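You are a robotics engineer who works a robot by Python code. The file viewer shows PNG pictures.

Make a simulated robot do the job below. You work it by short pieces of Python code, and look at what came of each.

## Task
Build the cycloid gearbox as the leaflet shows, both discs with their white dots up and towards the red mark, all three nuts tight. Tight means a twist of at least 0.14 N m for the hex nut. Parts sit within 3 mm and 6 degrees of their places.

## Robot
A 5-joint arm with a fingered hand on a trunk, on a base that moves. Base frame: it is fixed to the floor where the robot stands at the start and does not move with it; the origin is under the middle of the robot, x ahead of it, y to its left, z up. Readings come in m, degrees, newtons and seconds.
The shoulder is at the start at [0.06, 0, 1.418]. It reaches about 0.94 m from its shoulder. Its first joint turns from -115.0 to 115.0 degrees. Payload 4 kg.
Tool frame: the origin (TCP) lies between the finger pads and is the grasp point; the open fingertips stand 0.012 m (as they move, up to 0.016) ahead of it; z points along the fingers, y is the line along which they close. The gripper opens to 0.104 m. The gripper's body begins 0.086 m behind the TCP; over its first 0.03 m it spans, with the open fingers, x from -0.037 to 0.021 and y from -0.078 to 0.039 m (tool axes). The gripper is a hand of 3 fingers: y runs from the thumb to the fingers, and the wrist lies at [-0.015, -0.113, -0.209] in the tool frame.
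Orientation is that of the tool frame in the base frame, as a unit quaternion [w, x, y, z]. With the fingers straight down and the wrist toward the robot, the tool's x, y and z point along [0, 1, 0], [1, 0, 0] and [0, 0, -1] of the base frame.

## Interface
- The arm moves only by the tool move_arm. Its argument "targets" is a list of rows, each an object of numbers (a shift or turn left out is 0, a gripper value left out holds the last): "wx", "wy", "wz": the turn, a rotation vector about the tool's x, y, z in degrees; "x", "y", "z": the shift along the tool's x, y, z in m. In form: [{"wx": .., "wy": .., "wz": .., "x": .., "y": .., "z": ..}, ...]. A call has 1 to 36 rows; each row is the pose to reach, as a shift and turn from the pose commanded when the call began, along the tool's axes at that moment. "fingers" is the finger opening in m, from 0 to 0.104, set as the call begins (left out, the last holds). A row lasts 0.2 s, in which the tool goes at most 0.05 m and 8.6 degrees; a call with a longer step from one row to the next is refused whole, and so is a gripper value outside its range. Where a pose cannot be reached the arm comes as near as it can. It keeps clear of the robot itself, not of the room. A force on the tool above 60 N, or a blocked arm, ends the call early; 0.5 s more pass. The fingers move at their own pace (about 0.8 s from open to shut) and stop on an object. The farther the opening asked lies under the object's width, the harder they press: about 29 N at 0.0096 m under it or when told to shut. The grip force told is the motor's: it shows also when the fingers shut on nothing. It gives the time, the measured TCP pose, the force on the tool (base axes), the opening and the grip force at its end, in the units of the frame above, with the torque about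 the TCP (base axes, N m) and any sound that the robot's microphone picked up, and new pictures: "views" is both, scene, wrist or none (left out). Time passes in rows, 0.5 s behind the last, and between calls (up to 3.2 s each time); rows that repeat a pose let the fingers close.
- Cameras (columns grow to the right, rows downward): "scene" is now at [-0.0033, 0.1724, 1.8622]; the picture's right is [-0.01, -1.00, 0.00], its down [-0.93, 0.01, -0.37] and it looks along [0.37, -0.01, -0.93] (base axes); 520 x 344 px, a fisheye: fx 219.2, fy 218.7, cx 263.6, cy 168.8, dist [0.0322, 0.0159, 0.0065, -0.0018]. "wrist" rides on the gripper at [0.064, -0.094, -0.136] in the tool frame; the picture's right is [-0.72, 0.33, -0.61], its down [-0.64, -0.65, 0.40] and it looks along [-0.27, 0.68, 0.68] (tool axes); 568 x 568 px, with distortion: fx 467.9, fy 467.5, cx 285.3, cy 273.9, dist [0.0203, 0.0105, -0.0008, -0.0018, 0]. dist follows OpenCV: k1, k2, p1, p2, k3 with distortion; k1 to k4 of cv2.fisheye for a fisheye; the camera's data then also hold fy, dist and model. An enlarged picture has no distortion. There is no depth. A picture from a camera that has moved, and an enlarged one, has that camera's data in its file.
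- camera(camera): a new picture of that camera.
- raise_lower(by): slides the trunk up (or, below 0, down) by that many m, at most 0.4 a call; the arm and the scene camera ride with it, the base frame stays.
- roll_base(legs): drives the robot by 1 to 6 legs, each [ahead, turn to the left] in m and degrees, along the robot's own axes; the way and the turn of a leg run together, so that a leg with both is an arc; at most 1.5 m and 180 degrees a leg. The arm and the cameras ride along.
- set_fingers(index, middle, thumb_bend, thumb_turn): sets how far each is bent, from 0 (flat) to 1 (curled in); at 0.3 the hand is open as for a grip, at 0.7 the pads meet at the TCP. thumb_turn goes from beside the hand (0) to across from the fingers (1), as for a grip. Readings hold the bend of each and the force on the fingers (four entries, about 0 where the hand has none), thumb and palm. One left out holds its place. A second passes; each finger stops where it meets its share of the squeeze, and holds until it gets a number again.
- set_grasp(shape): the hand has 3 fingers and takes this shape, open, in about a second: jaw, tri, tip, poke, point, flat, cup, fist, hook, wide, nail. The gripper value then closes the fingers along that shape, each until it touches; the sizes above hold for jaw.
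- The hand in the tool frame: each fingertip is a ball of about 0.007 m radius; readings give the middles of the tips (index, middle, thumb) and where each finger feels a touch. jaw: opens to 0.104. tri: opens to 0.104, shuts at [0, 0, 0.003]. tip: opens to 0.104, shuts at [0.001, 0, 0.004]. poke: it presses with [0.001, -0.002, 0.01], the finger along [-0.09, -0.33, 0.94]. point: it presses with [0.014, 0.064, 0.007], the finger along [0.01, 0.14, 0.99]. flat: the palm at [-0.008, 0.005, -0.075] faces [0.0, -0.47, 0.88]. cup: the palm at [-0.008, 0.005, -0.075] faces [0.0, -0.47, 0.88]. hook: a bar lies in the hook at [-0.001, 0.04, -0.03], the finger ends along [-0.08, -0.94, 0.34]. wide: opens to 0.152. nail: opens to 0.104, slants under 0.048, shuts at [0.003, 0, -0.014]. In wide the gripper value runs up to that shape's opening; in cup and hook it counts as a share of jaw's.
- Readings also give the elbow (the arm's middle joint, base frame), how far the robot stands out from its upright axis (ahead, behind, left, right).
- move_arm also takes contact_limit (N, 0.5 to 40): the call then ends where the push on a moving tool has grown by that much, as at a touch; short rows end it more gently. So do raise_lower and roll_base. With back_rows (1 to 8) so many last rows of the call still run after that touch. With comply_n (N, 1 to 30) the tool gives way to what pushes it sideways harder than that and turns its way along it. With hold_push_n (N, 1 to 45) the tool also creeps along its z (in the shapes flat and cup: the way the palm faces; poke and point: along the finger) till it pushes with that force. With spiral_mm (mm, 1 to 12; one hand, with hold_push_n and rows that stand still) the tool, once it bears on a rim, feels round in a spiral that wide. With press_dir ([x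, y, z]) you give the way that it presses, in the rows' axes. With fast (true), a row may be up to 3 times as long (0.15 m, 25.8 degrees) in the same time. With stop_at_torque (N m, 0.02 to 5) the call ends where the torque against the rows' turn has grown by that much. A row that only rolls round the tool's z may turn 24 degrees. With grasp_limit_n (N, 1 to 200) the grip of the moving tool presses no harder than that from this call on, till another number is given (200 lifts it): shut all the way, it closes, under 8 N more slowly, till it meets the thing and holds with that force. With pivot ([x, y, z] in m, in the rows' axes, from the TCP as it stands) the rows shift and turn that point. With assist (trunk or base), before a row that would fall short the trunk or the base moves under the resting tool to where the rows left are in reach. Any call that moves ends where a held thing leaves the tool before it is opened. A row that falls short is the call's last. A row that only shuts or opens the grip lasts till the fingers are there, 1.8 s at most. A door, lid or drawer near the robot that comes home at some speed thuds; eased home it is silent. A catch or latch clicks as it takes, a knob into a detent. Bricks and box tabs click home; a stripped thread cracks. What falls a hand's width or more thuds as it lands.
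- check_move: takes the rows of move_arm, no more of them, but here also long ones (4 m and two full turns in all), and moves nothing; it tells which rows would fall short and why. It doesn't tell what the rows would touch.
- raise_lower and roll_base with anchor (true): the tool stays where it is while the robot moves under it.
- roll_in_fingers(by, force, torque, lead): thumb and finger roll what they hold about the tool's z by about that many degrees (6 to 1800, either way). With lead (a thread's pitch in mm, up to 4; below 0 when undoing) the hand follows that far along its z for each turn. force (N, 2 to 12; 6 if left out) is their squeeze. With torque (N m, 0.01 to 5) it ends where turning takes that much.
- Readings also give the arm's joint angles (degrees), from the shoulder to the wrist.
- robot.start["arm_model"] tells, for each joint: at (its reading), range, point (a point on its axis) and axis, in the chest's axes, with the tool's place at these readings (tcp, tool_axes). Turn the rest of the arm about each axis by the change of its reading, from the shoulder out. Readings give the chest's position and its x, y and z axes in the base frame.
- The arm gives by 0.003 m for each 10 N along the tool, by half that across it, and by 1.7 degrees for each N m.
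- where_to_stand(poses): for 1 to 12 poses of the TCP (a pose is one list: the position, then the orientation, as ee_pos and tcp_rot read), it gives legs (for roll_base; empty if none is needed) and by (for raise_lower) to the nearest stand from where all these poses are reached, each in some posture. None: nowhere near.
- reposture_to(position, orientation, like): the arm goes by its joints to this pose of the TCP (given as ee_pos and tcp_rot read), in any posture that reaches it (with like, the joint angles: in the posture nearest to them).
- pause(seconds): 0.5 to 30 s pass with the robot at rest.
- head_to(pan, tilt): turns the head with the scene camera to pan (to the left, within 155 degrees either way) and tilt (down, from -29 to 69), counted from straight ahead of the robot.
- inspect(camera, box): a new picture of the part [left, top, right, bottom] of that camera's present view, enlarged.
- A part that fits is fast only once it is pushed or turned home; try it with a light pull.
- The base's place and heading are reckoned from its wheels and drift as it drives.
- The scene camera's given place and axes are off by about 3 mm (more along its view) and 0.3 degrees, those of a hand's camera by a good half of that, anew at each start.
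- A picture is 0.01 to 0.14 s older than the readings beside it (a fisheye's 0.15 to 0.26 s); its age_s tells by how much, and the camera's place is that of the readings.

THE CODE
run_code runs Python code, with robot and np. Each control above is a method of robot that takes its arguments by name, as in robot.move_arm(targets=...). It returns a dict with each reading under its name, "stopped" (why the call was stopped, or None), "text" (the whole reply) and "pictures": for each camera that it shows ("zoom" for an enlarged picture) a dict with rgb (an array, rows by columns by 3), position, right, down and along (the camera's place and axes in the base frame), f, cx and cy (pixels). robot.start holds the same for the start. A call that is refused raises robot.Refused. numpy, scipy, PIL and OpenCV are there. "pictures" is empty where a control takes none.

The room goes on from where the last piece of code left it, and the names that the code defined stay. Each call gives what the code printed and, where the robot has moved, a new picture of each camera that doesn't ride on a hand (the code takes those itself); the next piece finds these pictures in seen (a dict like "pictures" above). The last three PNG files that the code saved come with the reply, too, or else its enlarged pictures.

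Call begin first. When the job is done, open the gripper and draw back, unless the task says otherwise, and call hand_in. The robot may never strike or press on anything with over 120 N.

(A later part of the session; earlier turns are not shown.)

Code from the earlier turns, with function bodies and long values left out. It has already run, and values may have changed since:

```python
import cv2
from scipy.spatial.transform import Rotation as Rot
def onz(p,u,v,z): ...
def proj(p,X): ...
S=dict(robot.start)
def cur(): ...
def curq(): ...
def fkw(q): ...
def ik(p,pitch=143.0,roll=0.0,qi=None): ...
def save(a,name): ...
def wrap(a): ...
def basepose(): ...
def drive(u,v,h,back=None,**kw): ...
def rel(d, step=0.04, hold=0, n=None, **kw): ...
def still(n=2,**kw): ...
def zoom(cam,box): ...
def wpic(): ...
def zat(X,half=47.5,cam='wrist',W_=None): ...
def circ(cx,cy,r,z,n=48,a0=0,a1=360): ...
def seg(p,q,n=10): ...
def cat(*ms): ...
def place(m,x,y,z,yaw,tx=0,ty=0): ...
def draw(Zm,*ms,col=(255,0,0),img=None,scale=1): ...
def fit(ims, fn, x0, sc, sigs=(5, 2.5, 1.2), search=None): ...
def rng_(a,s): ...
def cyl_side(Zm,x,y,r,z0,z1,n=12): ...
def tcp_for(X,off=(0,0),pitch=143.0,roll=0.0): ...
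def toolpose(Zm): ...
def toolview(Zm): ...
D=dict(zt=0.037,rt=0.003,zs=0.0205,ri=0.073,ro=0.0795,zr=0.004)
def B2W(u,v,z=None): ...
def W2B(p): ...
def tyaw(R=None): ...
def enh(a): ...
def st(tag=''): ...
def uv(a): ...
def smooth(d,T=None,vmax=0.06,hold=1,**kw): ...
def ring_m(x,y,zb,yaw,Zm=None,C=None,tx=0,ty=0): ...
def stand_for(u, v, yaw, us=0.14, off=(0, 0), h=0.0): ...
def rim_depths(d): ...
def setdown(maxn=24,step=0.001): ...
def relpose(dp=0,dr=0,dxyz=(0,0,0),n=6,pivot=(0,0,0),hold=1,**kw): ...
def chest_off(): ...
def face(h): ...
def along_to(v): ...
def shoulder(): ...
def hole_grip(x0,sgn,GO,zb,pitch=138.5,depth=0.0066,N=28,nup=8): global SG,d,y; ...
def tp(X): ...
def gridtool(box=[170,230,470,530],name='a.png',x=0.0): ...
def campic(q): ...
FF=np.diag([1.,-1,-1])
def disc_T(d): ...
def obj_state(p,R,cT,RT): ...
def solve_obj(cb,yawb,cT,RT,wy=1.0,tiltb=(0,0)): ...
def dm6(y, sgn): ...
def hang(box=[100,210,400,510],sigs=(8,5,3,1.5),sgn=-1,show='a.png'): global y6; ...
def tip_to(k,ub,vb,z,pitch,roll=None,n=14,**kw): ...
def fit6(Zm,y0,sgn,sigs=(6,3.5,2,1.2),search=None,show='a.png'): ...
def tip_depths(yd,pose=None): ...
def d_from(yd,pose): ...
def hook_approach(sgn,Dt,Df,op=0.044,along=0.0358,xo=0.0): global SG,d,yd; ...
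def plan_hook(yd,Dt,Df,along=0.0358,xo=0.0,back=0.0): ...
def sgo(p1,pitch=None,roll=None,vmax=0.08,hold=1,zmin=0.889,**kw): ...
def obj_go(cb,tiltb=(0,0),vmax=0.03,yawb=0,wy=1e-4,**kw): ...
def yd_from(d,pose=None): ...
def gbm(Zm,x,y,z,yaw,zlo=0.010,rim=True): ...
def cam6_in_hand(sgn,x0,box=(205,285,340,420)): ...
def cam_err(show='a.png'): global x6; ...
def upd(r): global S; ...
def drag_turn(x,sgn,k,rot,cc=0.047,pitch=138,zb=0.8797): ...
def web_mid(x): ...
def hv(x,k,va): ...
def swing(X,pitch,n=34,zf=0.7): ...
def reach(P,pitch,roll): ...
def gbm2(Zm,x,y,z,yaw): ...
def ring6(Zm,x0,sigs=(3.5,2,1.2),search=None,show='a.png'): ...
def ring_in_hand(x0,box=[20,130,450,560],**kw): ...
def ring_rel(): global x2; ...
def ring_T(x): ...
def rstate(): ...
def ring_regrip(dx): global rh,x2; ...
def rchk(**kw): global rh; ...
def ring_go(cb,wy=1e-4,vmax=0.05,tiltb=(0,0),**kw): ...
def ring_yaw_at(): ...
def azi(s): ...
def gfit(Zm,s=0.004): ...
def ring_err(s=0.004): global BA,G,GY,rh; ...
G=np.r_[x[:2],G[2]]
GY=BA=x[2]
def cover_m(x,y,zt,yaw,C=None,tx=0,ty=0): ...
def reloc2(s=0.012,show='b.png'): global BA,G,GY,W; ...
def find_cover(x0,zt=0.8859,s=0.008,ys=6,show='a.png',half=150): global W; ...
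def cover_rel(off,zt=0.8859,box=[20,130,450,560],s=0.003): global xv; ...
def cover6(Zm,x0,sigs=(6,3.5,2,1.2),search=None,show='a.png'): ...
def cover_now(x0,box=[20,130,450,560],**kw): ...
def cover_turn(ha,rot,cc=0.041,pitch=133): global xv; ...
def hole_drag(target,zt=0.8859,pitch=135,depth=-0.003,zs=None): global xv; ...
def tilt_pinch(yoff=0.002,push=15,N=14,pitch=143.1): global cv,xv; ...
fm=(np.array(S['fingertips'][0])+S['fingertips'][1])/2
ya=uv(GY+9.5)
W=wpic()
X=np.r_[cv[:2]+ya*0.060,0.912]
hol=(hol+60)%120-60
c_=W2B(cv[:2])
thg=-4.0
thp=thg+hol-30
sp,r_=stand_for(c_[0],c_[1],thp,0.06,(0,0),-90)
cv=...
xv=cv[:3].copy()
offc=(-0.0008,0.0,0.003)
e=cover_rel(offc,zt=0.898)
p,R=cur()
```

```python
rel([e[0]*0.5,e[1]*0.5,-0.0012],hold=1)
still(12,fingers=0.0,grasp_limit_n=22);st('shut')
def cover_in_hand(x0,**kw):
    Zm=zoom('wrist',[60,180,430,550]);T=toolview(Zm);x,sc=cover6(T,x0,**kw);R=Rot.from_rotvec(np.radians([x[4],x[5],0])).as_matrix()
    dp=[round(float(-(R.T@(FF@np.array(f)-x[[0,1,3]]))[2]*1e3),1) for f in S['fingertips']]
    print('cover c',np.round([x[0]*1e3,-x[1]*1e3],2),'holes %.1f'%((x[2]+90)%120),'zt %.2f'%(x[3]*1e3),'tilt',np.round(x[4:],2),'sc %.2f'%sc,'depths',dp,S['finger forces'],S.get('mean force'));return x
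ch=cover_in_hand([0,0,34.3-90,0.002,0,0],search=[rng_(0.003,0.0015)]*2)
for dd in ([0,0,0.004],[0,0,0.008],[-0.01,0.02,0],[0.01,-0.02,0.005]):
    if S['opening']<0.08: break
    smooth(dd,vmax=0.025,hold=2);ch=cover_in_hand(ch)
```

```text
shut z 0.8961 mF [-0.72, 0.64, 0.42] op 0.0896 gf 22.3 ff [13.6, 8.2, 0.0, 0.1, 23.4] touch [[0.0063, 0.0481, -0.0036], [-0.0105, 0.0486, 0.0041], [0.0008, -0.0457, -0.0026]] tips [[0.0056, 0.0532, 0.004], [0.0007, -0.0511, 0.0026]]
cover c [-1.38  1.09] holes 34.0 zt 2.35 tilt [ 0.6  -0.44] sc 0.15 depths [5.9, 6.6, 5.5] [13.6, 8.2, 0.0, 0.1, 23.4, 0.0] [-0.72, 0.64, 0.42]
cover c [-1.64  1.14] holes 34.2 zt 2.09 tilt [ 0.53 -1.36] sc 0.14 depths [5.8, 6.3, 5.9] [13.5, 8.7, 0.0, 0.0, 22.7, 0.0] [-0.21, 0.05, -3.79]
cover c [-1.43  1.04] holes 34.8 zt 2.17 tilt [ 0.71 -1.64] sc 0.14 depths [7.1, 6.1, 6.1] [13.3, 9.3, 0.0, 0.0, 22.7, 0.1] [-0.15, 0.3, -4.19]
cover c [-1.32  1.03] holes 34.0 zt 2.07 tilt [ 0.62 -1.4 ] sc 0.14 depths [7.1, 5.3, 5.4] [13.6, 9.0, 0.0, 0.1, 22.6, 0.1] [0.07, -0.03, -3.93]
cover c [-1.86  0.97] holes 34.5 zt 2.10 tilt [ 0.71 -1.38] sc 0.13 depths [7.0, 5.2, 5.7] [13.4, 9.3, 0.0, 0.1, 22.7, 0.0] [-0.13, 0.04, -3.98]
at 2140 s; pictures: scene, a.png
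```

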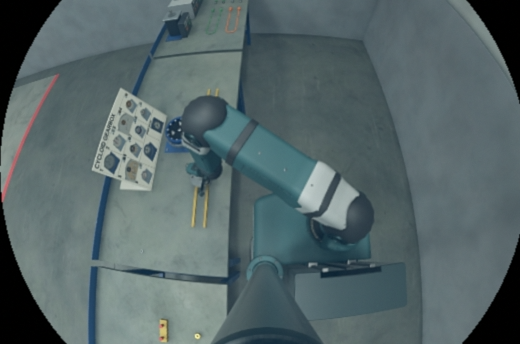

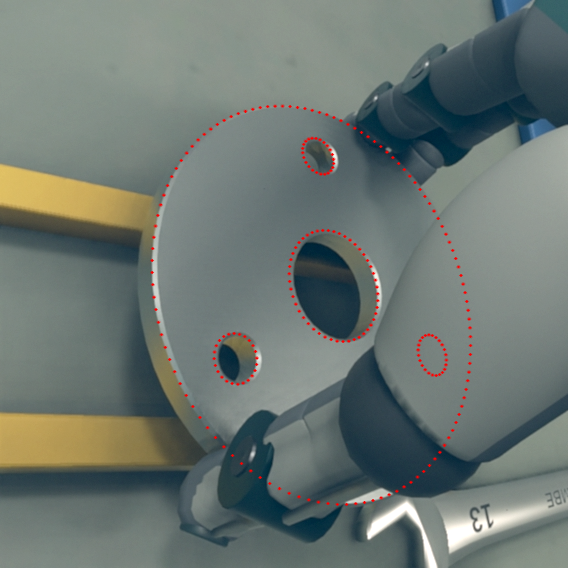

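```python
def cover_m(x,y,zt,yaw,C=None,tx=0,ty=0):
    ms=[]
    for k in (0,0.00065):
        ms+=[circ(0,0,0.04735+k,-k,100),circ(0,0,0.01365-k,-k,48)]+[circ(*(0.034*uv(a)),0.00515-k,-k,30) for a in (0,120,240)]
    return place(cat(*ms),x,y,zt,yaw,tx,ty)
ch=cover_in_hand(ch,sigs=(3,2,1.2,0.9),search=[rng_(0.0015,0.0005)]*2)
def cover_T(x):
    Rt=Rot.from_rotvec(np.radians([x[4],x[5],0])).as_matrix()@Rot.from_euler('z',x[2],degrees=True).as_matrix()
    return FF@np.array([x[0],x[1],x[3]]),FF@Rt
def cover_go(cb,wy=1e-4,vmax=0.05,**kw):
    cT,RT=cover_T(ch);q,e=solve_obj(np.array(cb,float),30,cT,RT,wy);assert np.abs(e[:3]).max()<1,e
    P,R=fkw(q);return sgo(P,q[1:4].sum(),q[4],vmax=vmax,**kw)
cover_go([0.505,0.06,0.995],vmax=0.06);ch=cover_in_hand(ch,sigs=(3,2,1.2,0.9))
cT,RT=cover_T(ch);q,e=solve_obj([0.6476,-0.1383,0.98],30,cT,RT,1e-4);s_=obj_state(*fkw(q),cT,RT);need=wrap(30-s_[1]);print(q,s_,need)
sh=shoulder()[:2];g=np.array([0.6476,-0.1383]);b=basepose();OFFL=0.015+ch[0]
Ls=np.arange(0.2,0.6,0.002);err=[azi(sh+L*uv(b[2]))-azi(sh)-need for L in Ls];L=Ls[np.argmin(np.abs(err))];print(L,b[:2]+L*uv(b[2]),q[0]-need)
r=upd(robot.roll_base(legs=[[float(L),0]]));print(basepose(),r['stopped']);ch=cover_in_hand(ch,sigs=(3,2,1.2,0.9))
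cover_go([0.55,-0.185,1.0],vmax=0.08);ch=cover_in_hand(ch,sigs=(3,2,1.2,0.9),show='c.png')
reloc2(s=0.015)
cT,RT=cover_T(ch);q,e=solve_obj([0.6476,-0.1383,0.98],30,cT,RT,1e-4);print(q,obj_state(*fkw(q),cT,RT))
```

```text
cover c [-2.53  1.3 ] holes 34.3 zt 2.56 tilt [ 0.75 -1.09] sc 0.16 depths [7.4, 5.7, 6.2] [13.4, 9.3, 0.0, 0.1, 22.7, 0.0] [-0.13, 0.04, -3.98]
cover c [-2.2   0.52] holes 33.8 zt 2.38 tilt [ 0.79 -1.13] sc 0.13 depths [6.4, 6.4, 6.4] [12.8, 8.3, 0.1, 0.0, 21.5, 0.0] None
[-50.9088  78.7473  52.001   11.4228  -1.84  ] (array([ 0.6476, -0.1383,  0.98  ]), np.float64(-4.642520492263031), array([0., 0.])) 34.64252049226303
0.4300000000000002 [ 0.0597 -0.0342] -85.55133163058471
[  0.0611  -0.0298 -91.4576] None
cover c [-2.23  0.54] holes 33.9 zt 2.26 tilt [ 0.77 -1.29] sc 0.14 depths [6.3, 6.3, 6.2] [12.8, 8.2, 0.0, 0.0, 21.2, 0.0] None
cover c [-2.31  0.4 ] holes 33.9 zt 2.20 tilt [ 0.98 -0.92] sc 0.15 depths [7.0, 6.1, 6.4] [13.8, 7.9, 0.0, 0.0, 21.6, 0.0] None
reloc [  0.8113 -12.5662] -0.7654100477326047 0.22019173362752645
[-84.2724  58.8347 100.6337 -17.4929  -1.4835] (array([ 0.6476, -0.1383,  0.98  ]), np.float64(28.912963990979136), array([0., 0.]))
at 2149 s; pictures: scene, a.png, c.png, b.png
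```

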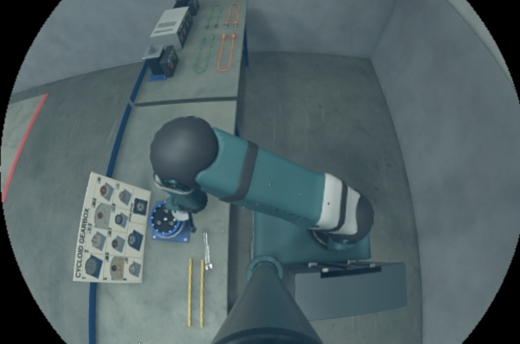

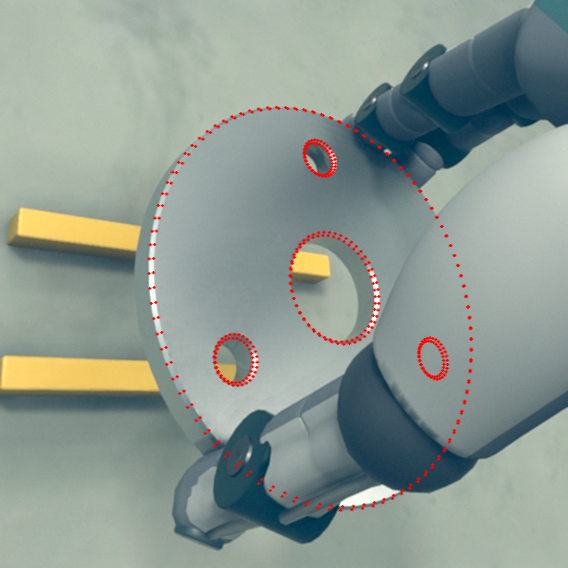

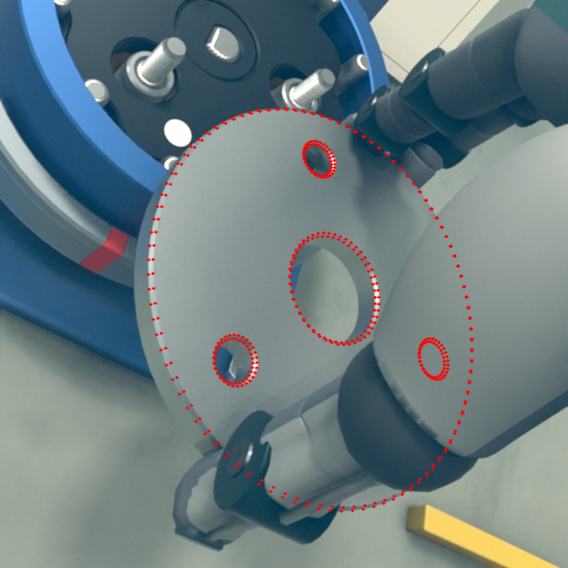

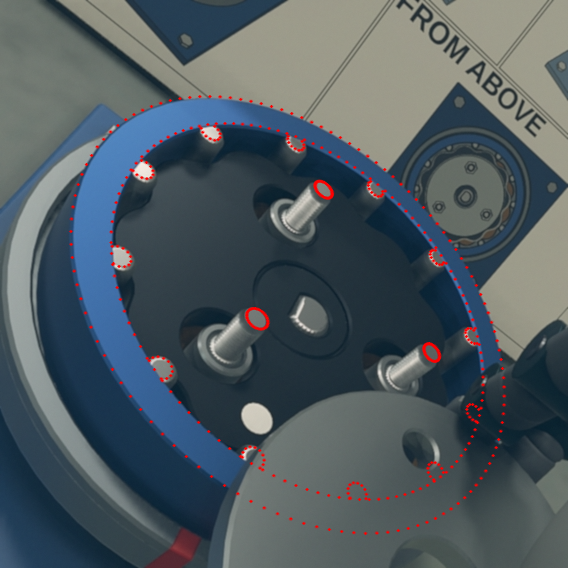

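```python
Zm=zat(G+[0,0,0.025],130)
xg,sc=ring6(Zm,[G[0],G[1],GY,G[2],0,0],show=None)
def studs_m(Zm,x):
    ms=[]
    for a in (30,150,270):
        s_=x[:2]+0.034*uv(a+x[2]);ms+=[circ(*s_,D['rt'],x[3]+D['zt'],40),cyl_side(Zm,*s_,0.004,x[3]+0.023,x[3]+D['zt']-0.001,20)]
    return cat(*ms)
xs,sc2=fit(Zm,lambda x:studs_m(Zm,np.r_[x,xg[3]]),[G[0],G[1],GY],[3e-4,3e-4,0.3],sigs=(3,1.8,1.0))
RS=np.r_[xs[:2]-xg[:2],xs[2]-xg[2]];print(sc,sc2,RS,xg[3]-G[2],xg[4:],xs[2]-GY)
save(draw(Zm,studs_m(Zm,np.r_[xs,xg[3]]),img=enh(Zm['rgb'])),'b.png')
GY=BA=xs[2];G=np.r_[xs[:2],G[2]]
cT,RT=cover_T(ch);q,e=solve_obj([0.6476,-0.1383,0.98],30,cT,RT,1e-4);s_=obj_state(*fkw(q),cT,RT);print(s_)
L=np.radians(30-s_[1])*0.585
if abs(L)>0.006: upd(robot.roll_base(legs=[[float(L),0]]));reloc2(s=0.004,show=None)
cover_go([0.6476,-0.1383,0.990],wy=1,vmax=0.06)
def cover_err():
    global ch
    ch=cover_in_hand(ch,sigs=(3,2,1.2,0.9),show=None)
    Zm=zoom('wrist',[20,150,420,550]);pt,Rt=toolpose(Zm)
    x,sc=fit(Zm,lambda x:ring_m(x[0],x[1],x[3],x[2]),[G[0]-RS[0],G[1]-RS[1],GY-RS[2],G[2]],[4e-4,4e-4,0.3,5e-4],search=[rng_(0.003,0.001)]*2,sigs=(3,1.8,1.0))
    cT,RT=cover_T(ch);c=pt+Rt@cT;A=Rt@RT;e=np.r_[x[:2]+RS[:2]-c[:2],x[3]+0.037-(c[2]-0.0065)];yw=wrap(np.degrees(np.arctan2(A[1,0],A[0,0]))-x[2]-RS[2]-30)
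    print('sc %.2f'%sc,'err(u,v,z)',np.round([e[:2]@uv(GY)*1e3,e[:2]@uv(GY+90)*1e3,e[2]*1e3],1),'yaw err %.1f'%yw,'tilt',np.round(np.degrees([A[:2,2]@uv(GY),A[:2,2]@uv(GY+90)]),1),'G-fit',np.round((np.r_[x[:2]+RS[:2],x[3]]-G)*1e3,1))
    save(draw(Zm,ring_m(x[0],x[1],x[3],x[2]),img=enh(Zm['rgb'])),'a.png');return e,yw
e,yw=cover_err()
```

```text
0.22916995004448865 0.24861308971981777 [0.0001 0.0002 0.0638] -0.001732210375285148 [-0.0674  0.0904] -0.35299855999446095
(array([ 0.6476, -0.1383,  0.98  ]), np.float64(29.260747103391253), array([0., 0.]))
reloc [-0.6449 -0.8843] 0.32504884055674665 0.23607358835513834
cover c [-2.76  0.17] holes 34.4 zt 2.19 tilt [1.39 0.15] sc 0.20 depths [6.6, 5.9, 6.4] [13.2, 8.5, 0.0, 0.0, 21.9, 0.0] None
sc 0.16 err(u,v,z) [  2.2   0.9 -17.6] yaw err 1.0 tilt [0.5 1. ] G-fit [0.2 1.5 1.1]
at 2153 s; pictures: scene, b.png, a.png
```

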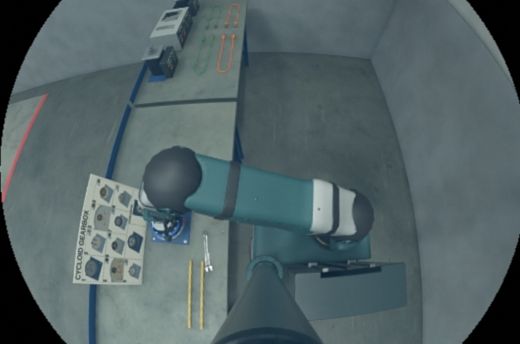

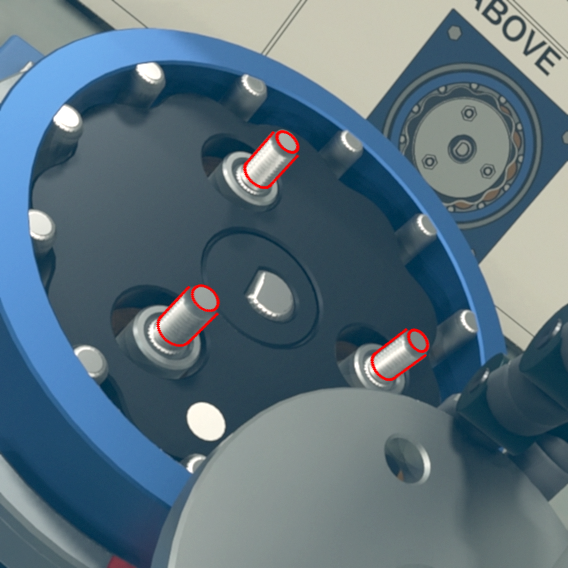

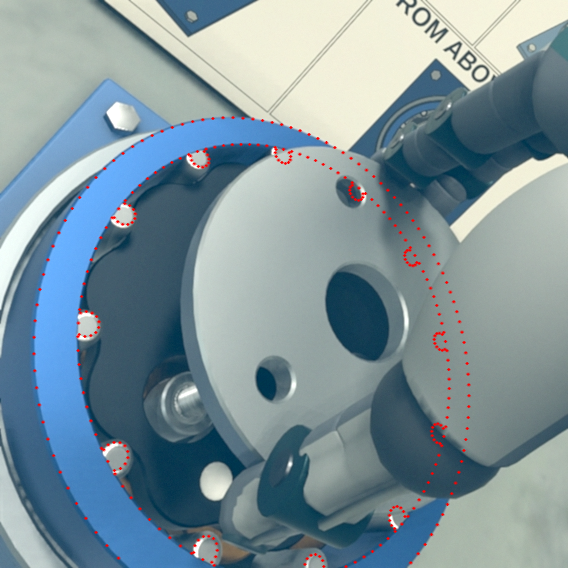

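```python
relpose(dr=yw/0.8,dxyz=(e[0],e[1],e[2]+0.003),n=8,pivot=(ch[0],-ch[1],0),contact_limit=4);e,yw=cover_err()
if np.linalg.norm(e[:2])>0.0005 or abs(yw)>0.5:
    relpose(dr=yw/0.8,dxyz=(e[0],e[1],e[2]+0.0015),n=4,pivot=(ch[0],-ch[1],0),contact_limit=4);e,yw=cover_err()
W=wpic();p,R=toolpose(W);cT,RT=cover_T(ch)
ims=[enh(zat(p+R@(cT+RT@np.r_[0.034*uv(a),-0.003]),48)['rgb']) for a in (0,120)];save(np.hstack(ims),'b.png')
```

```text
cover c [-2.37 -0.04] holes 33.8 zt 2.32 tilt [ 1.42 -0.41] sc 0.20 depths [6.8, 5.9, 6.5] [13.4, 7.8, 0.0, 0.0, 21.4, 0.0] None
sc 0.16 err(u,v,z) [-0.2  0.4 -2.7] yaw err -0.4 tilt [0.2 0.1] G-fit [-0.3  0.5 -0.8]
at 2155 s; pictures: scene, a.png, b.png
```

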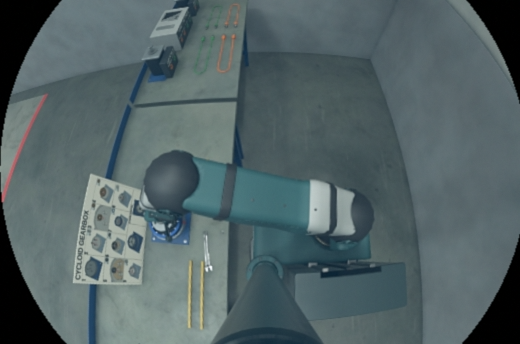

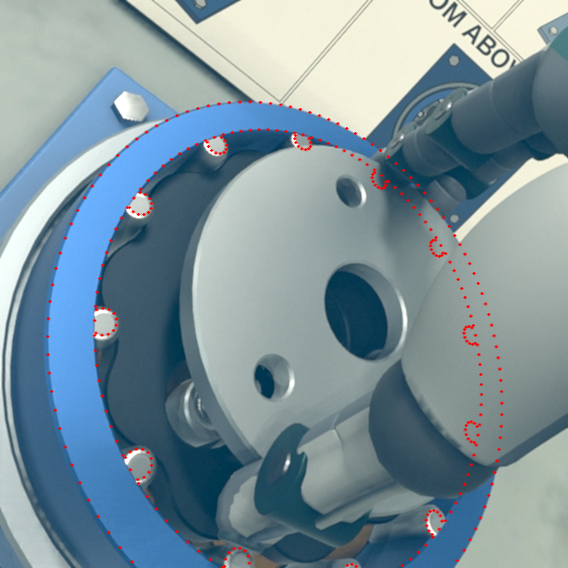

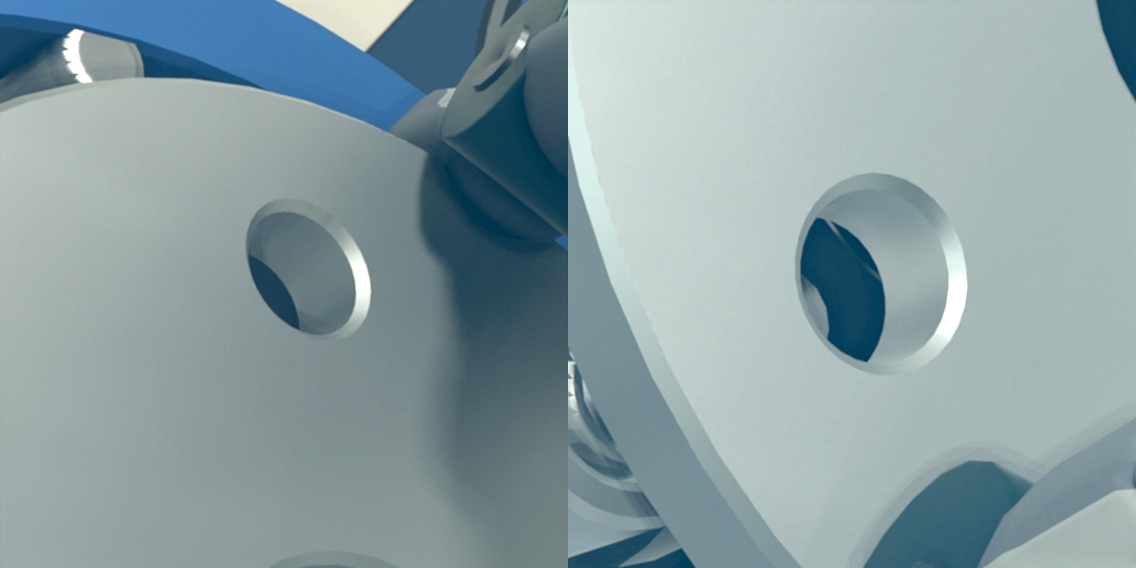

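```python
rel([e[0],e[1],0])
for i in range(10):
    r=rel([0,0,-0.001],hold=2);print(i,S['ee_pos'][2],S['mean force'],S['finger forces'])
    if S['mean force'][2]>-1.8: break
st();e,yw=cover_err()
W=wpic();p,R=toolpose(W);cT,RT=cover_T(ch)
ims=[enh(zat(p+R@(cT+RT@np.r_[0.034*uv(a),-0.003]),48)['rgb']) for a in (0,120)];save(np.hstack(ims),'b.png')
```

```text
0 0.9725 [-0.45, -0.23, -4.27] [13.2, 7.7, 0.0, 0.0, 22.0, 0.1]
1 0.9727 [-0.98, -0.13, -3.13] [13.3, 7.7, 0.0, 0.0, 21.8, 0.0]
2 0.9708 [-1.69, -0.47, -1.02] [13.8, 7.7, 0.0, 0.0, 23.2, 0.1]
 z 0.9708 mF [-1.69, -0.47, -1.02] op 0.0915 gf 21.8 ff [13.8, 7.7, 0.0, 0.0, 23.2] touch [[0.0059, 0.047, -0.0008], [-0.01, 0.0462, 0.0046], [-0.0004, -0.0481, -0.0007]] tips [[0.0055, 0.0521, 0.0057], [-0.0002, -0.0526, 0.003]]
cover c [-2.71 -0.25] holes 34.3 zt 2.26 tilt [ 1.59 -2.4 ] sc 0.19 depths [6.8, 5.4, 6.8] [13.8, 7.7, 0.0, 0.0, 23.2, 0.1] [-1.69, -0.47, -1.02]
sc 0.16 err(u,v,z) [ 0.4 -0.5 -0.6] yaw err 0.0 tilt [ 0.2 -1.9] G-fit [ 0.1 -0.  -1.4]
at 2158 s; pictures: scene, a.png, b.png
```

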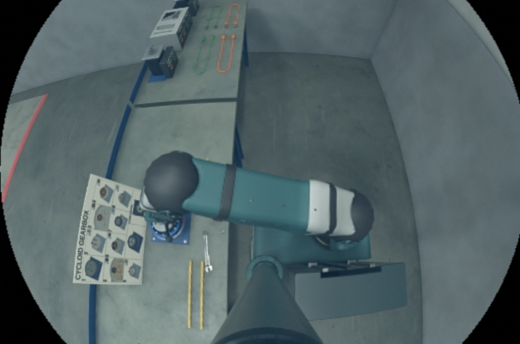

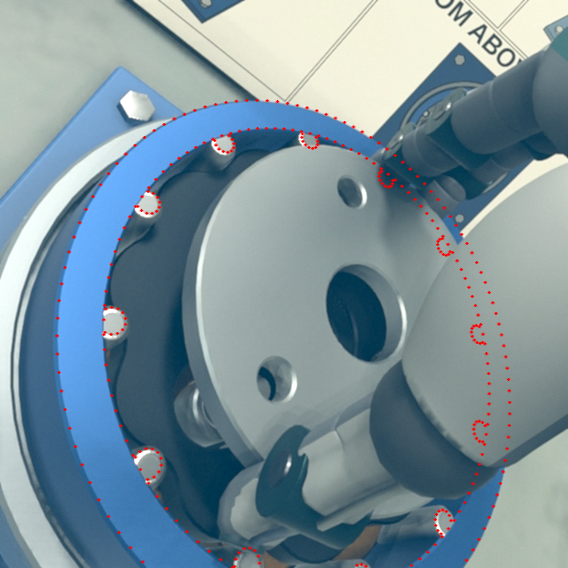

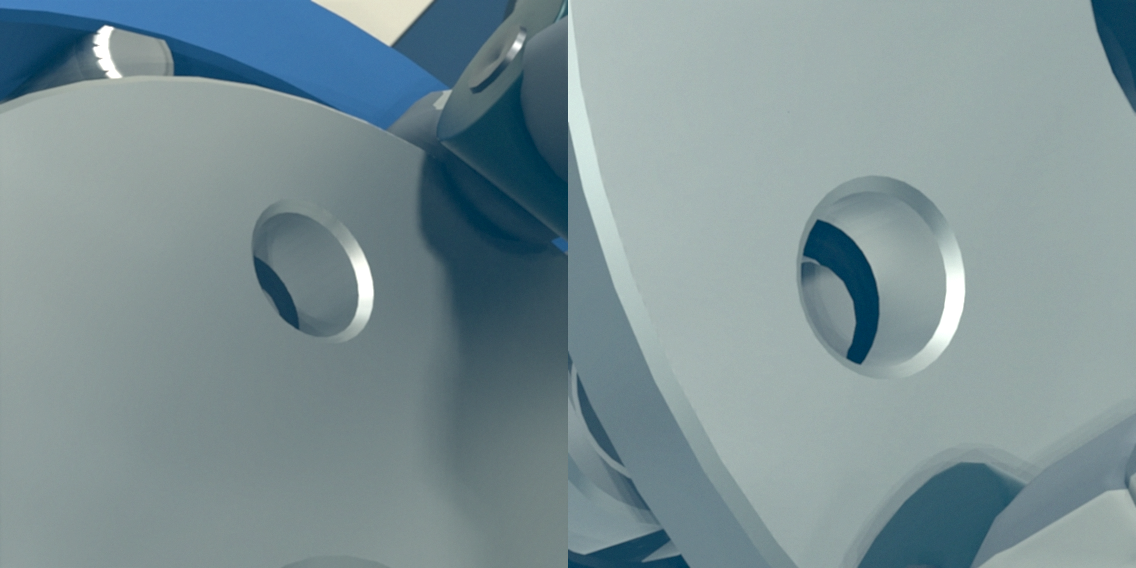

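```python
for i in range(14):
    F=np.array(S['mean force']);dxy=np.clip(F[:2]*0.0004,-0.0008,0.0008)*(np.linalg.norm(F[:2])>0.6)
    dz=-0.0008 if F[2]<-1.5 else (-0.0003 if F[2]<0.5 else 0)
    r=rel([dxy[0],dxy[1],dz],hold=3);print(i,np.round(dxy*1e3,2),dz,S['ee_pos'][2],S['mean force'],S['finger forces'])
    if S['ee_pos'][2]<0.9645 or S['mean force'][2]>3: break
st();e,yw=cover_err()
W=wpic();p,R=toolpose(W);cT,RT=cover_T(ch)
ims=[enh(zat(p+R@(cT+RT@np.r_[0.034*uv(a),-0.003]),48)['rgb']) for a in (0,120)];save(np.hstack(ims),'b.png')
```

```text
0 [-0.68 -0.19] -0.0003 0.9714 [-2.58, -0.95, -1.57] [13.9, 7.7, 0.0, 0.0, 23.2, 0.0]
1 [-0.8  -0.38] -0.0008 0.9695 [-0.29, 0.35, -3.8] [13.7, 7.7, 0.1, 0.0, 22.1, 0.1]
2 [-0.  0.] -0.0008 0.969 [0.26, -0.12, -4.23] [13.8, 7.8, 0.0, 0.0, 21.7, 0.1]
3 [ 0. -0.] -0.0008 0.9688 [-0.25, -0.13, -3.21] [13.7, 7.7, 0.0, 0.0, 22.4, 0.1]
4 [-0. -0.] -0.0008 0.9685 [-0.35, -0.22, -0.57] [13.7, 7.5, 0.0, 0.1, 25.0, 0.1]
5 [-0. -0.] -0.0003 0.9684 [0.04, 0.45, -0.67] [13.8, 7.5, 0.1, 0.0, 25.2, 0.0]
6 [0. 0.] -0.0003 0.9684 [-0.09, 0.02, -0.26] [13.9, 7.6, 0.0, 0.0, 25.2, 0.0]
7 [-0.  0.] -0.0003 0.9683 [1.26, 2.12, 1.9] [14.2, 7.7, 0.0, 0.0, 28.5, 0.1]
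8 [0.5 0.8] 0 0.9683 [-0.06, 1.22, 1.28] [13.6, 7.5, 0.0, 0.1, 26.5, 0.0]
9 [-0.02  0.49] 0 0.9672 [-0.44, 0.07, 0.78] [13.4, 7.8, 0.0, 0.1, 26.0, 0.0]
10 [-0.  0.] 0 0.9672 [-0.41, 0.1, 0.85] [13.4, 7.8, 0.0, 0.0, 25.9, 0.0]
11 [-0.  0.] 0 0.9672 [-0.43, -0.25, 0.63] [13.4, 7.8, 0.1, 0.0, 25.8, 0.0]
12 [-0. -0.] 0 0.9672 [0.0, -0.27, 0.25] [14.9, 7.3, 0.0, 0.1, 27.0, 0.0]
13 [ 0. -0.] -0.0003 0.9672 [0.63, -0.67, 0.19] [15.0, 7.4, 0.1, 0.0, 27.0, 0.0]
 z 0.9672 mF [0.63, -0.67, 0.19] op 0.0914 gf 22.5 ff [15.0, 7.4, 0.1, 0.0, 27.0] touch [[0.0044, 0.0457, 0.0], [-0.0105, 0.0462, 0.0039], [-0.0003, -0.0499, -0.0005]] tips [[0.0056, 0.0508, 0.0054], [0.0005, -0.0533, 0.003]]
cover c [-2.82 -0.52] holes 34.1 zt 1.62 tilt [1.88 1.39] sc 0.21 depths [5.1, 3.9, 6.3] [15.0, 7.4, 0.1, 0.0, 27.0, 0.0] [0.63, -0.67, 0.19]
sc 0.17 err(u,v,z) [ 1.  -0.9  3.8] yaw err -0.0 tilt [1.2 1.8] G-fit [ 1.3  0.5 -0.6]
at 2170 s; pictures: scene, a.png, b.png
```

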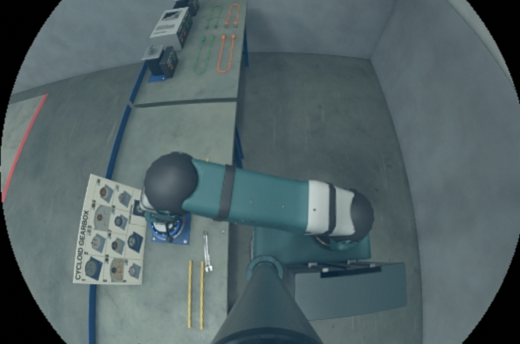

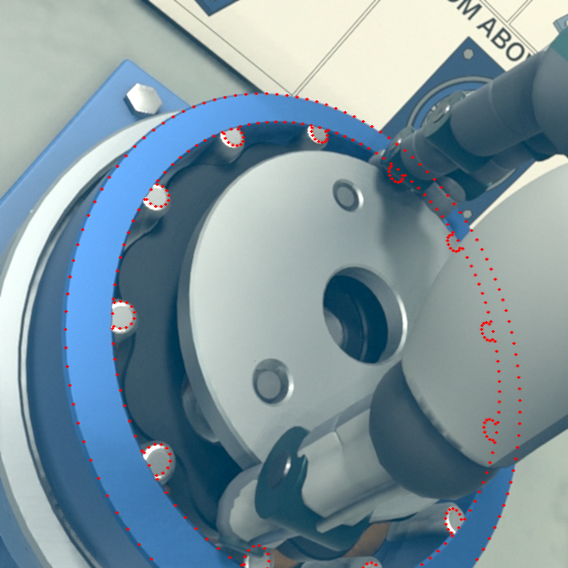

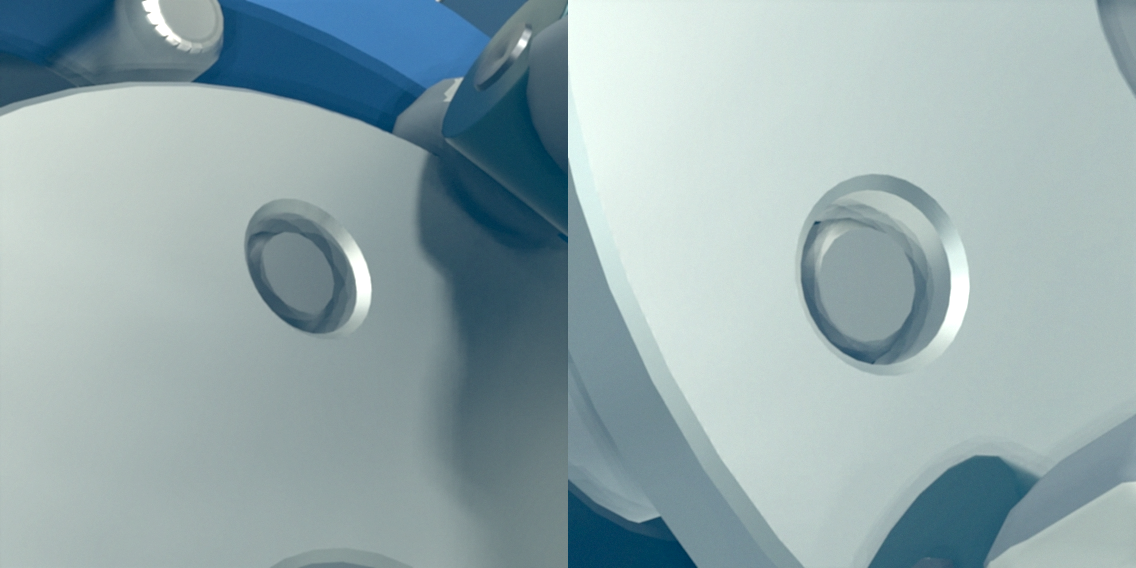

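```python
rel([0,0,0.001],hold=1);still(6,fingers=0.104);st()
rel([0,0,0.04],step=0.006,contact_limit=4)
sgo(B2W(0.60,-0.17,1.04),155,0)
W=wpic();Zm=zat(G+[0,0,0.025],160)
xg,sc=ring6(Zm,[G[0],G[1],GY,G[2],0,0],search=[rng_(0.003,0.0015)]*2,show=None)
cv,sc2=cover6(Zm,[xg[0],xg[1],xg[2]+30,xg[3]+0.027,0,0],show='b.png');print(sc,sc2,np.round((cv[[0,1,3]]-xg[[0,1,3]])*1e3,1),cv[2]-xg[2],cv[4:],xg[4:]);save(enh(Zm['rgb']),'a.png')
```

```text
z 0.9688 mF [-1.16, -0.38, 0.07] op 0.1031 gf 0.1 ff [0.1, 3.1, 0.0, 0.0, 0.3] touch [None, [-0.0155, 0.0613, 0.0111], None] tips [[0.0056, 0.058, 0.0026], [0.0002, -0.0598, 0.0018]]
0.34105601539499214 0.37984385034605567 [-0.5  0.1 29.6] 29.249047938173067 [-0.2134 -0.3914] [-0.0399  0.1152]
at 2178 s; pictures: scene, b.png, a.png
```

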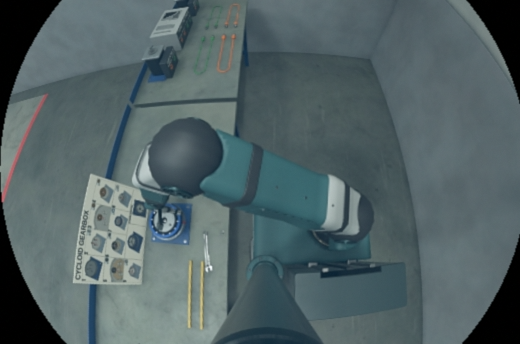

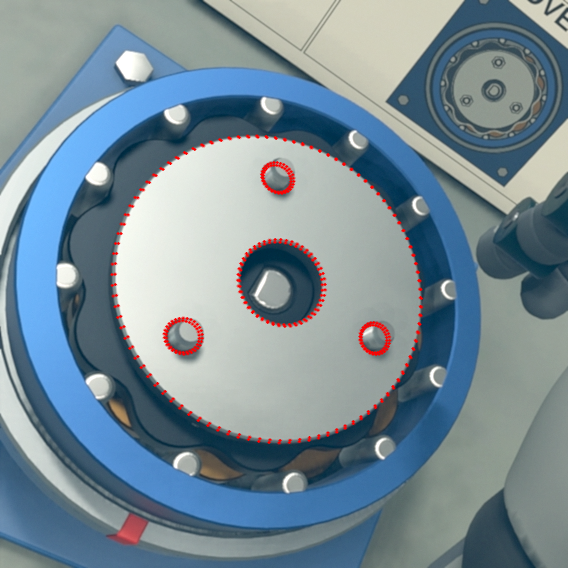

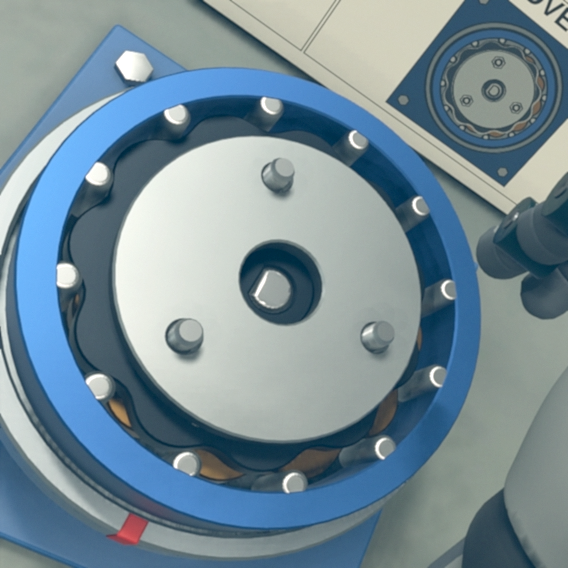

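```python
upd(robot.set_grasp(shape='nail'));still(3,fingers=0.023);print(S['fingertips'])
sgo(B2W(0.565,-0.185,0.975),118,0,vmax=0.08);W=wpic();Zm=zat(G+[0,0,0.028],110)
xg2,sc=ring6(Zm,xg,search=[rng_(0.003,0.0015)]*2,show=None);cv2_,sc2=cover6(Zm,np.r_[cv[:2]+xg2[:2]-xg[:2],cv[2],xg2[3]+0.0285,0,0],show=None);print(sc,sc2,np.round((cv2_[[0,1,3]]-xg2[[0,1,3]])*1e3,1),cv2_[4:]);save(enh(Zm['rgb']),'a.png')
sgo(B2W(0.50,-0.17,1.0),160,0,vmax=0.08);W=wpic();save(enh(W['rgb']),'b.png')
Zn=zat(B2W(0.422,-0.119,0.883),48);save(enh(Zn['rgb']),'c.png')
```

```text
[[0.0016, 0.0185, -0.0129], [-0.0087, -0.0039, -0.0468], [0.0021, -0.0195, -0.0145]]
0.2098536444131382 0.3203845705981452 [-0.3 -0.1 29.5] [-0.1059 -0.1179]
at 2193 s; pictures: scene, a.png, b.png, c.png
```

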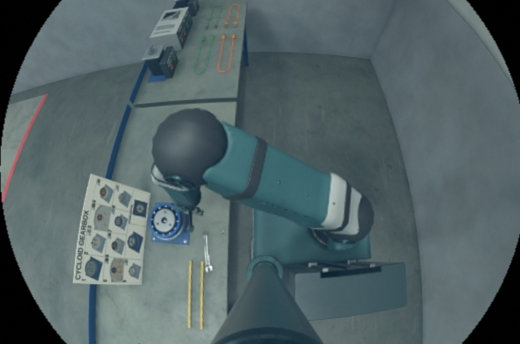

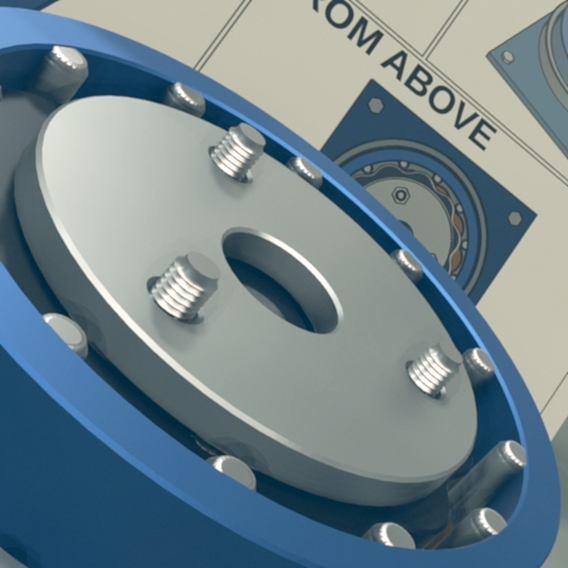

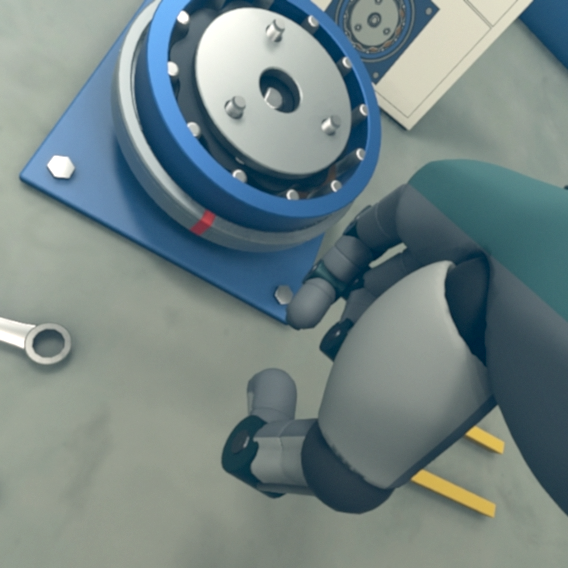

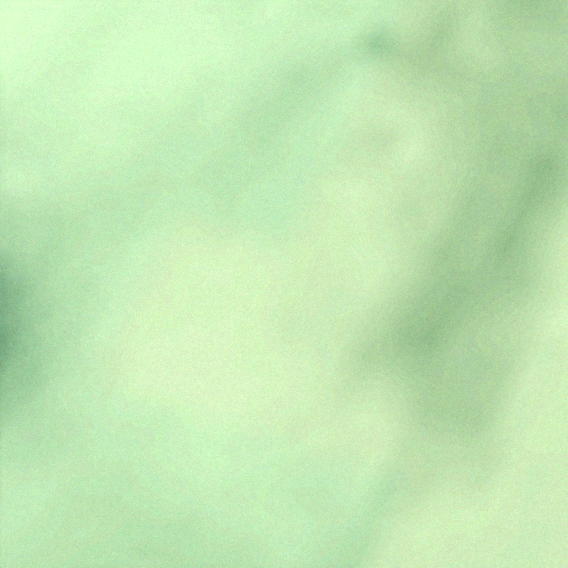

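```python
print(st())
p=robot.camera(camera='scene')['pictures']['scene']; save(p['rgb'],'sc.png') if False else None
from PIL import Image
Image.fromarray(p['rgb']).resize((1040,688)).save('sc.png')
p=robot.camera(camera='wrist')['pictures']['wrist']; Image.fromarray(p['rgb']).save('wr.png')
```

```text
z 0.9974 mF None op 0.0231 gf 0.1 ff [0.0, 0.1, 0.1, 0.1, 0.0] touch None tips [[0.0016, 0.0185, -0.0129], [0.0021, -0.0195, -0.0145]]
None
at 2193 s; pictures: sc.png, wr.png
```

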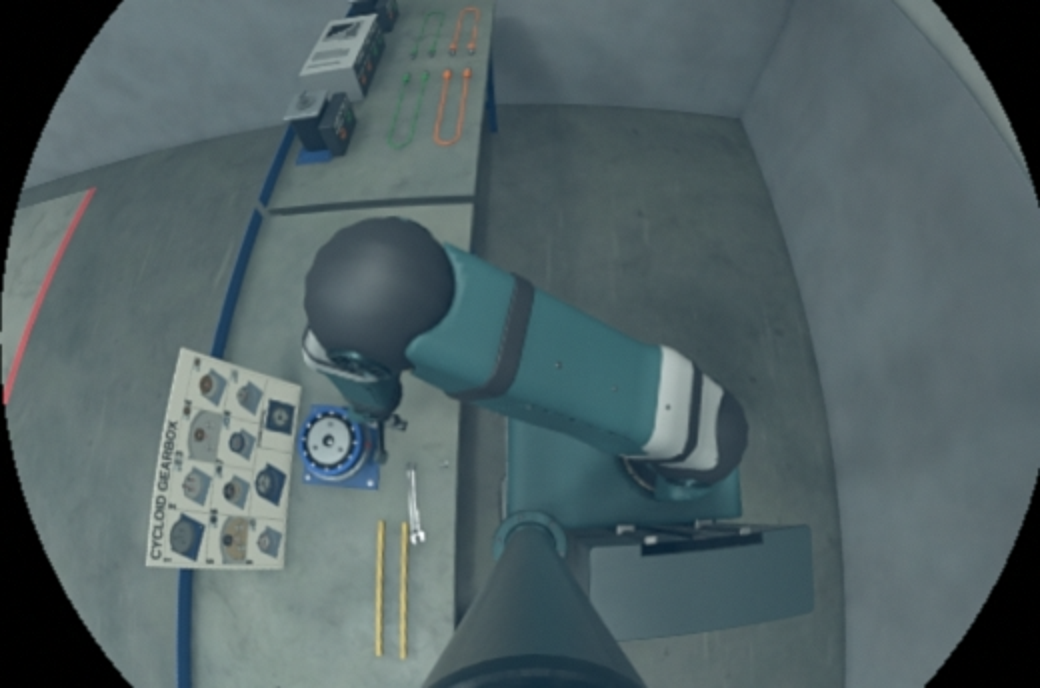

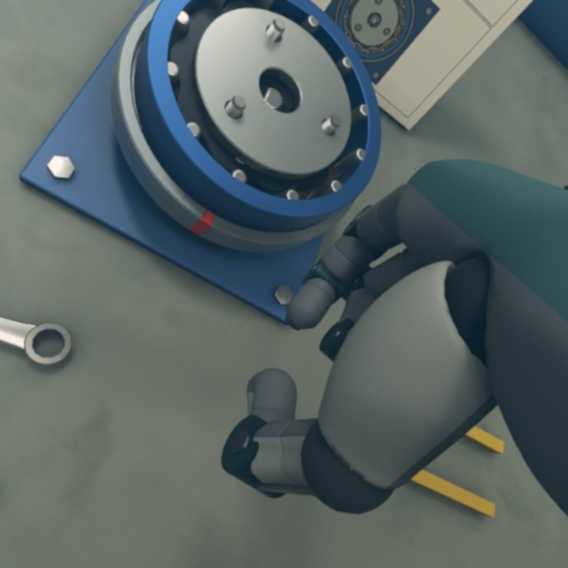

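```python
print(G,GY,basepose(),shoulder(),curq())
```

```text
[0.6261 0.0841 0.9297] 21.364279536812866 [  0.062   -0.0331 -90.3643] [ 0.0624 -0.0956  1.3605] [-78.6  46.5 119.4  -6.4   0.1]
at 2193 s; pictures: none, as the robot has not moved
```

```python
SC=robot.camera(camera='scene')['pictures']['scene']
a=zoom('scene',[70,170,160,290]); 
im=np.rot90(a['rgb'],-1); save(cv2.resize(im,None,fx=2,fy=2,interpolation=cv2.INTER_CUBIC),'a.png')
u,v=proj(SC,B2W(0.422,-0.119,0.883))[0];print(u,v)
b=zoom('scene',[u-15,v-15,u+15,v+15]);save(b['rgb'],'b.png');print(b['rgb'].shape)
```

```text
219.13240031058854 231.7162070516446
(520, 520, 3)
at 2193 s; pictures: a.png, b.png
```

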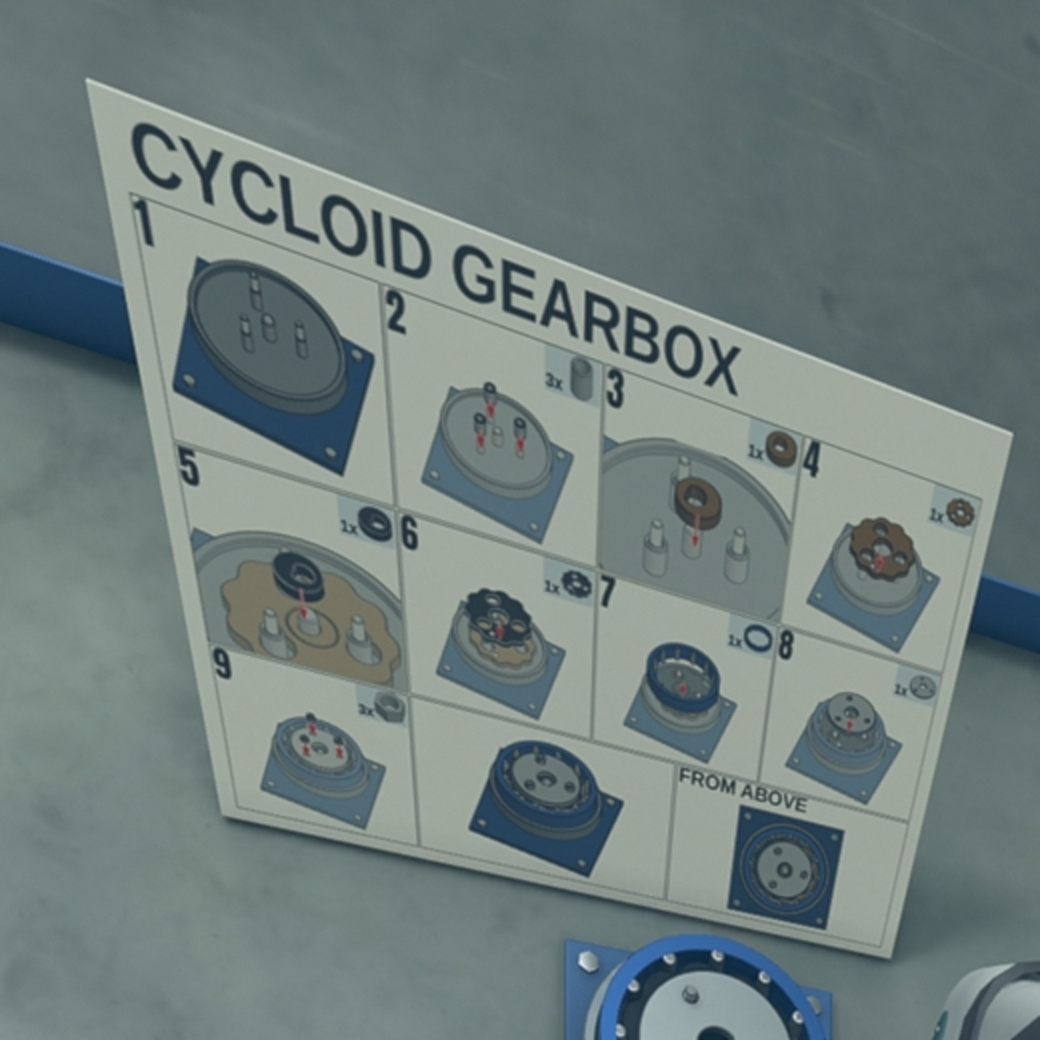

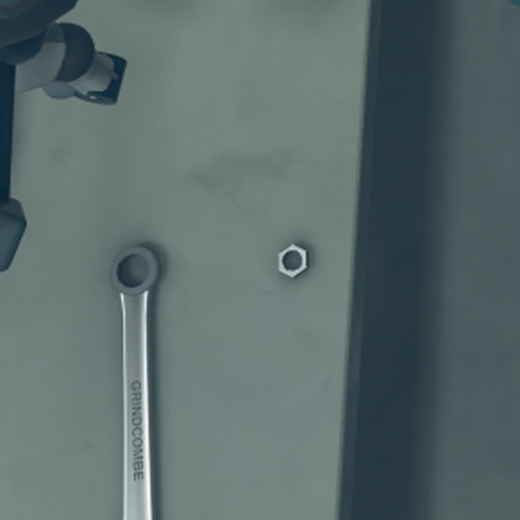

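```python
ZT=0.8797
def hexm(x,y,z,a,af=0.013,n=7):
    # a: world direction of a flat's normal
    R=af/2/np.cos(np.radians(30));P=[np.r_[np.array([x,y])+R*uv(a+30+60*k),z] for k in range(7)]
    return cat(*[seg(P[k]*0.88+P[k+1]*0.12,P[k]*0.12+P[k+1]*0.88,n) for k in range(6)])
def nut_m(x,y,z,a,rh=0.004,af=0.013): return cat(hexm(x,y,z,a,af),circ(x,y,rh,z,24))
X=onz(b,293,260,ZT+0.0065);print(W2B(X))
best=None
for a0 in (0,15,30,45):
    x,s=fit(b,lambda x:nut_m(x[0],x[1],ZT+0.0065,x[2],x[3],x[4]),[X[0],X[1],GY+a0,0.004,0.013],[0.0005,0.0005,5,0.0003,0.0003],sigs=(2,1.2))
    print(W2B(x[:2]),(x[2]-GY)%60,x[3:],s)
    if best is None or s>best[1]: best=(x,s)
x=best[0];NB=x
save(draw(b,nut_m(x[0],x[1],ZT+0.0065,x[2],x[3],x[4]),scale=4)[880:1200,1010:1330].repeat(2,0).repeat(2,1),'b.png')
```

```text
[ 0.4086 -0.1151  0.8862]
[ 0.4091 -0.115 ] 4.317559277082882 [0.0044 0.0126] 0.490967047913749
[ 0.4091 -0.115 ] 4.296970001999625 [0.0044 0.0126] 0.4909678040626779
[ 0.4091 -0.115 ] 4.272641781202154 [0.0044 0.0126] 0.4909688208033637
[ 0.4091 -0.115 ] 4.306455832085561 [0.0044 0.0126] 0.49096735884268
at 2193 s; pictures: b.png
```

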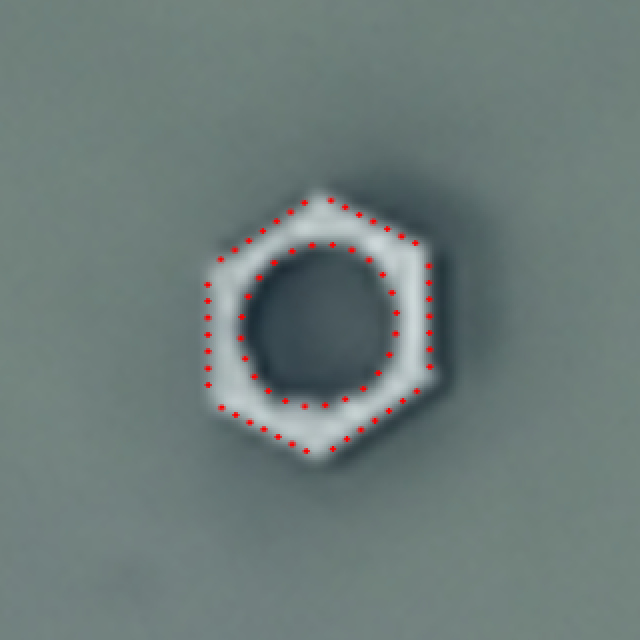

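```python
sgo(B2W(0.52,-0.17,1.06),150)
c,r_=stand_for(0.42,-0.118,4.3,us=-0.045,h=-80);print(c,r_)
drive(c[0],c[1],-80)
print(shoulder(),curq(),W2B(cur()[0]))
P=B2W(0.42,-0.118,0.94);q,ok=ik(P);print(q,ok,tyaw(fkw(q)[1])-GY)
print(reach(P,143,0))
```

```text
[-0.0554 -0.1089] 0.46744046339180084
legs [[0.0, -56.769], [0.14, 0.0], [0.0, 67.134]]
base [ -0.0558  -0.1104 -80.1643] None
[-0.0447 -0.1683  1.3612] [-79.2  36.6 125.6 -11.9  -0.3] [ 0.4183 -0.1598  1.0611]
[-84.1486  59.1518 119.8735 -36.0252   0.    ] True 4.323179307115264
(True, 'every row is in reach\nfingertips at the last pose, as now bent (base frame): [[0.423, 0.031, 0.956], [0.407, 0.011, 0.989], [0.389, 0.014, 0.957]]')
at 2201 s; pictures: scene
```

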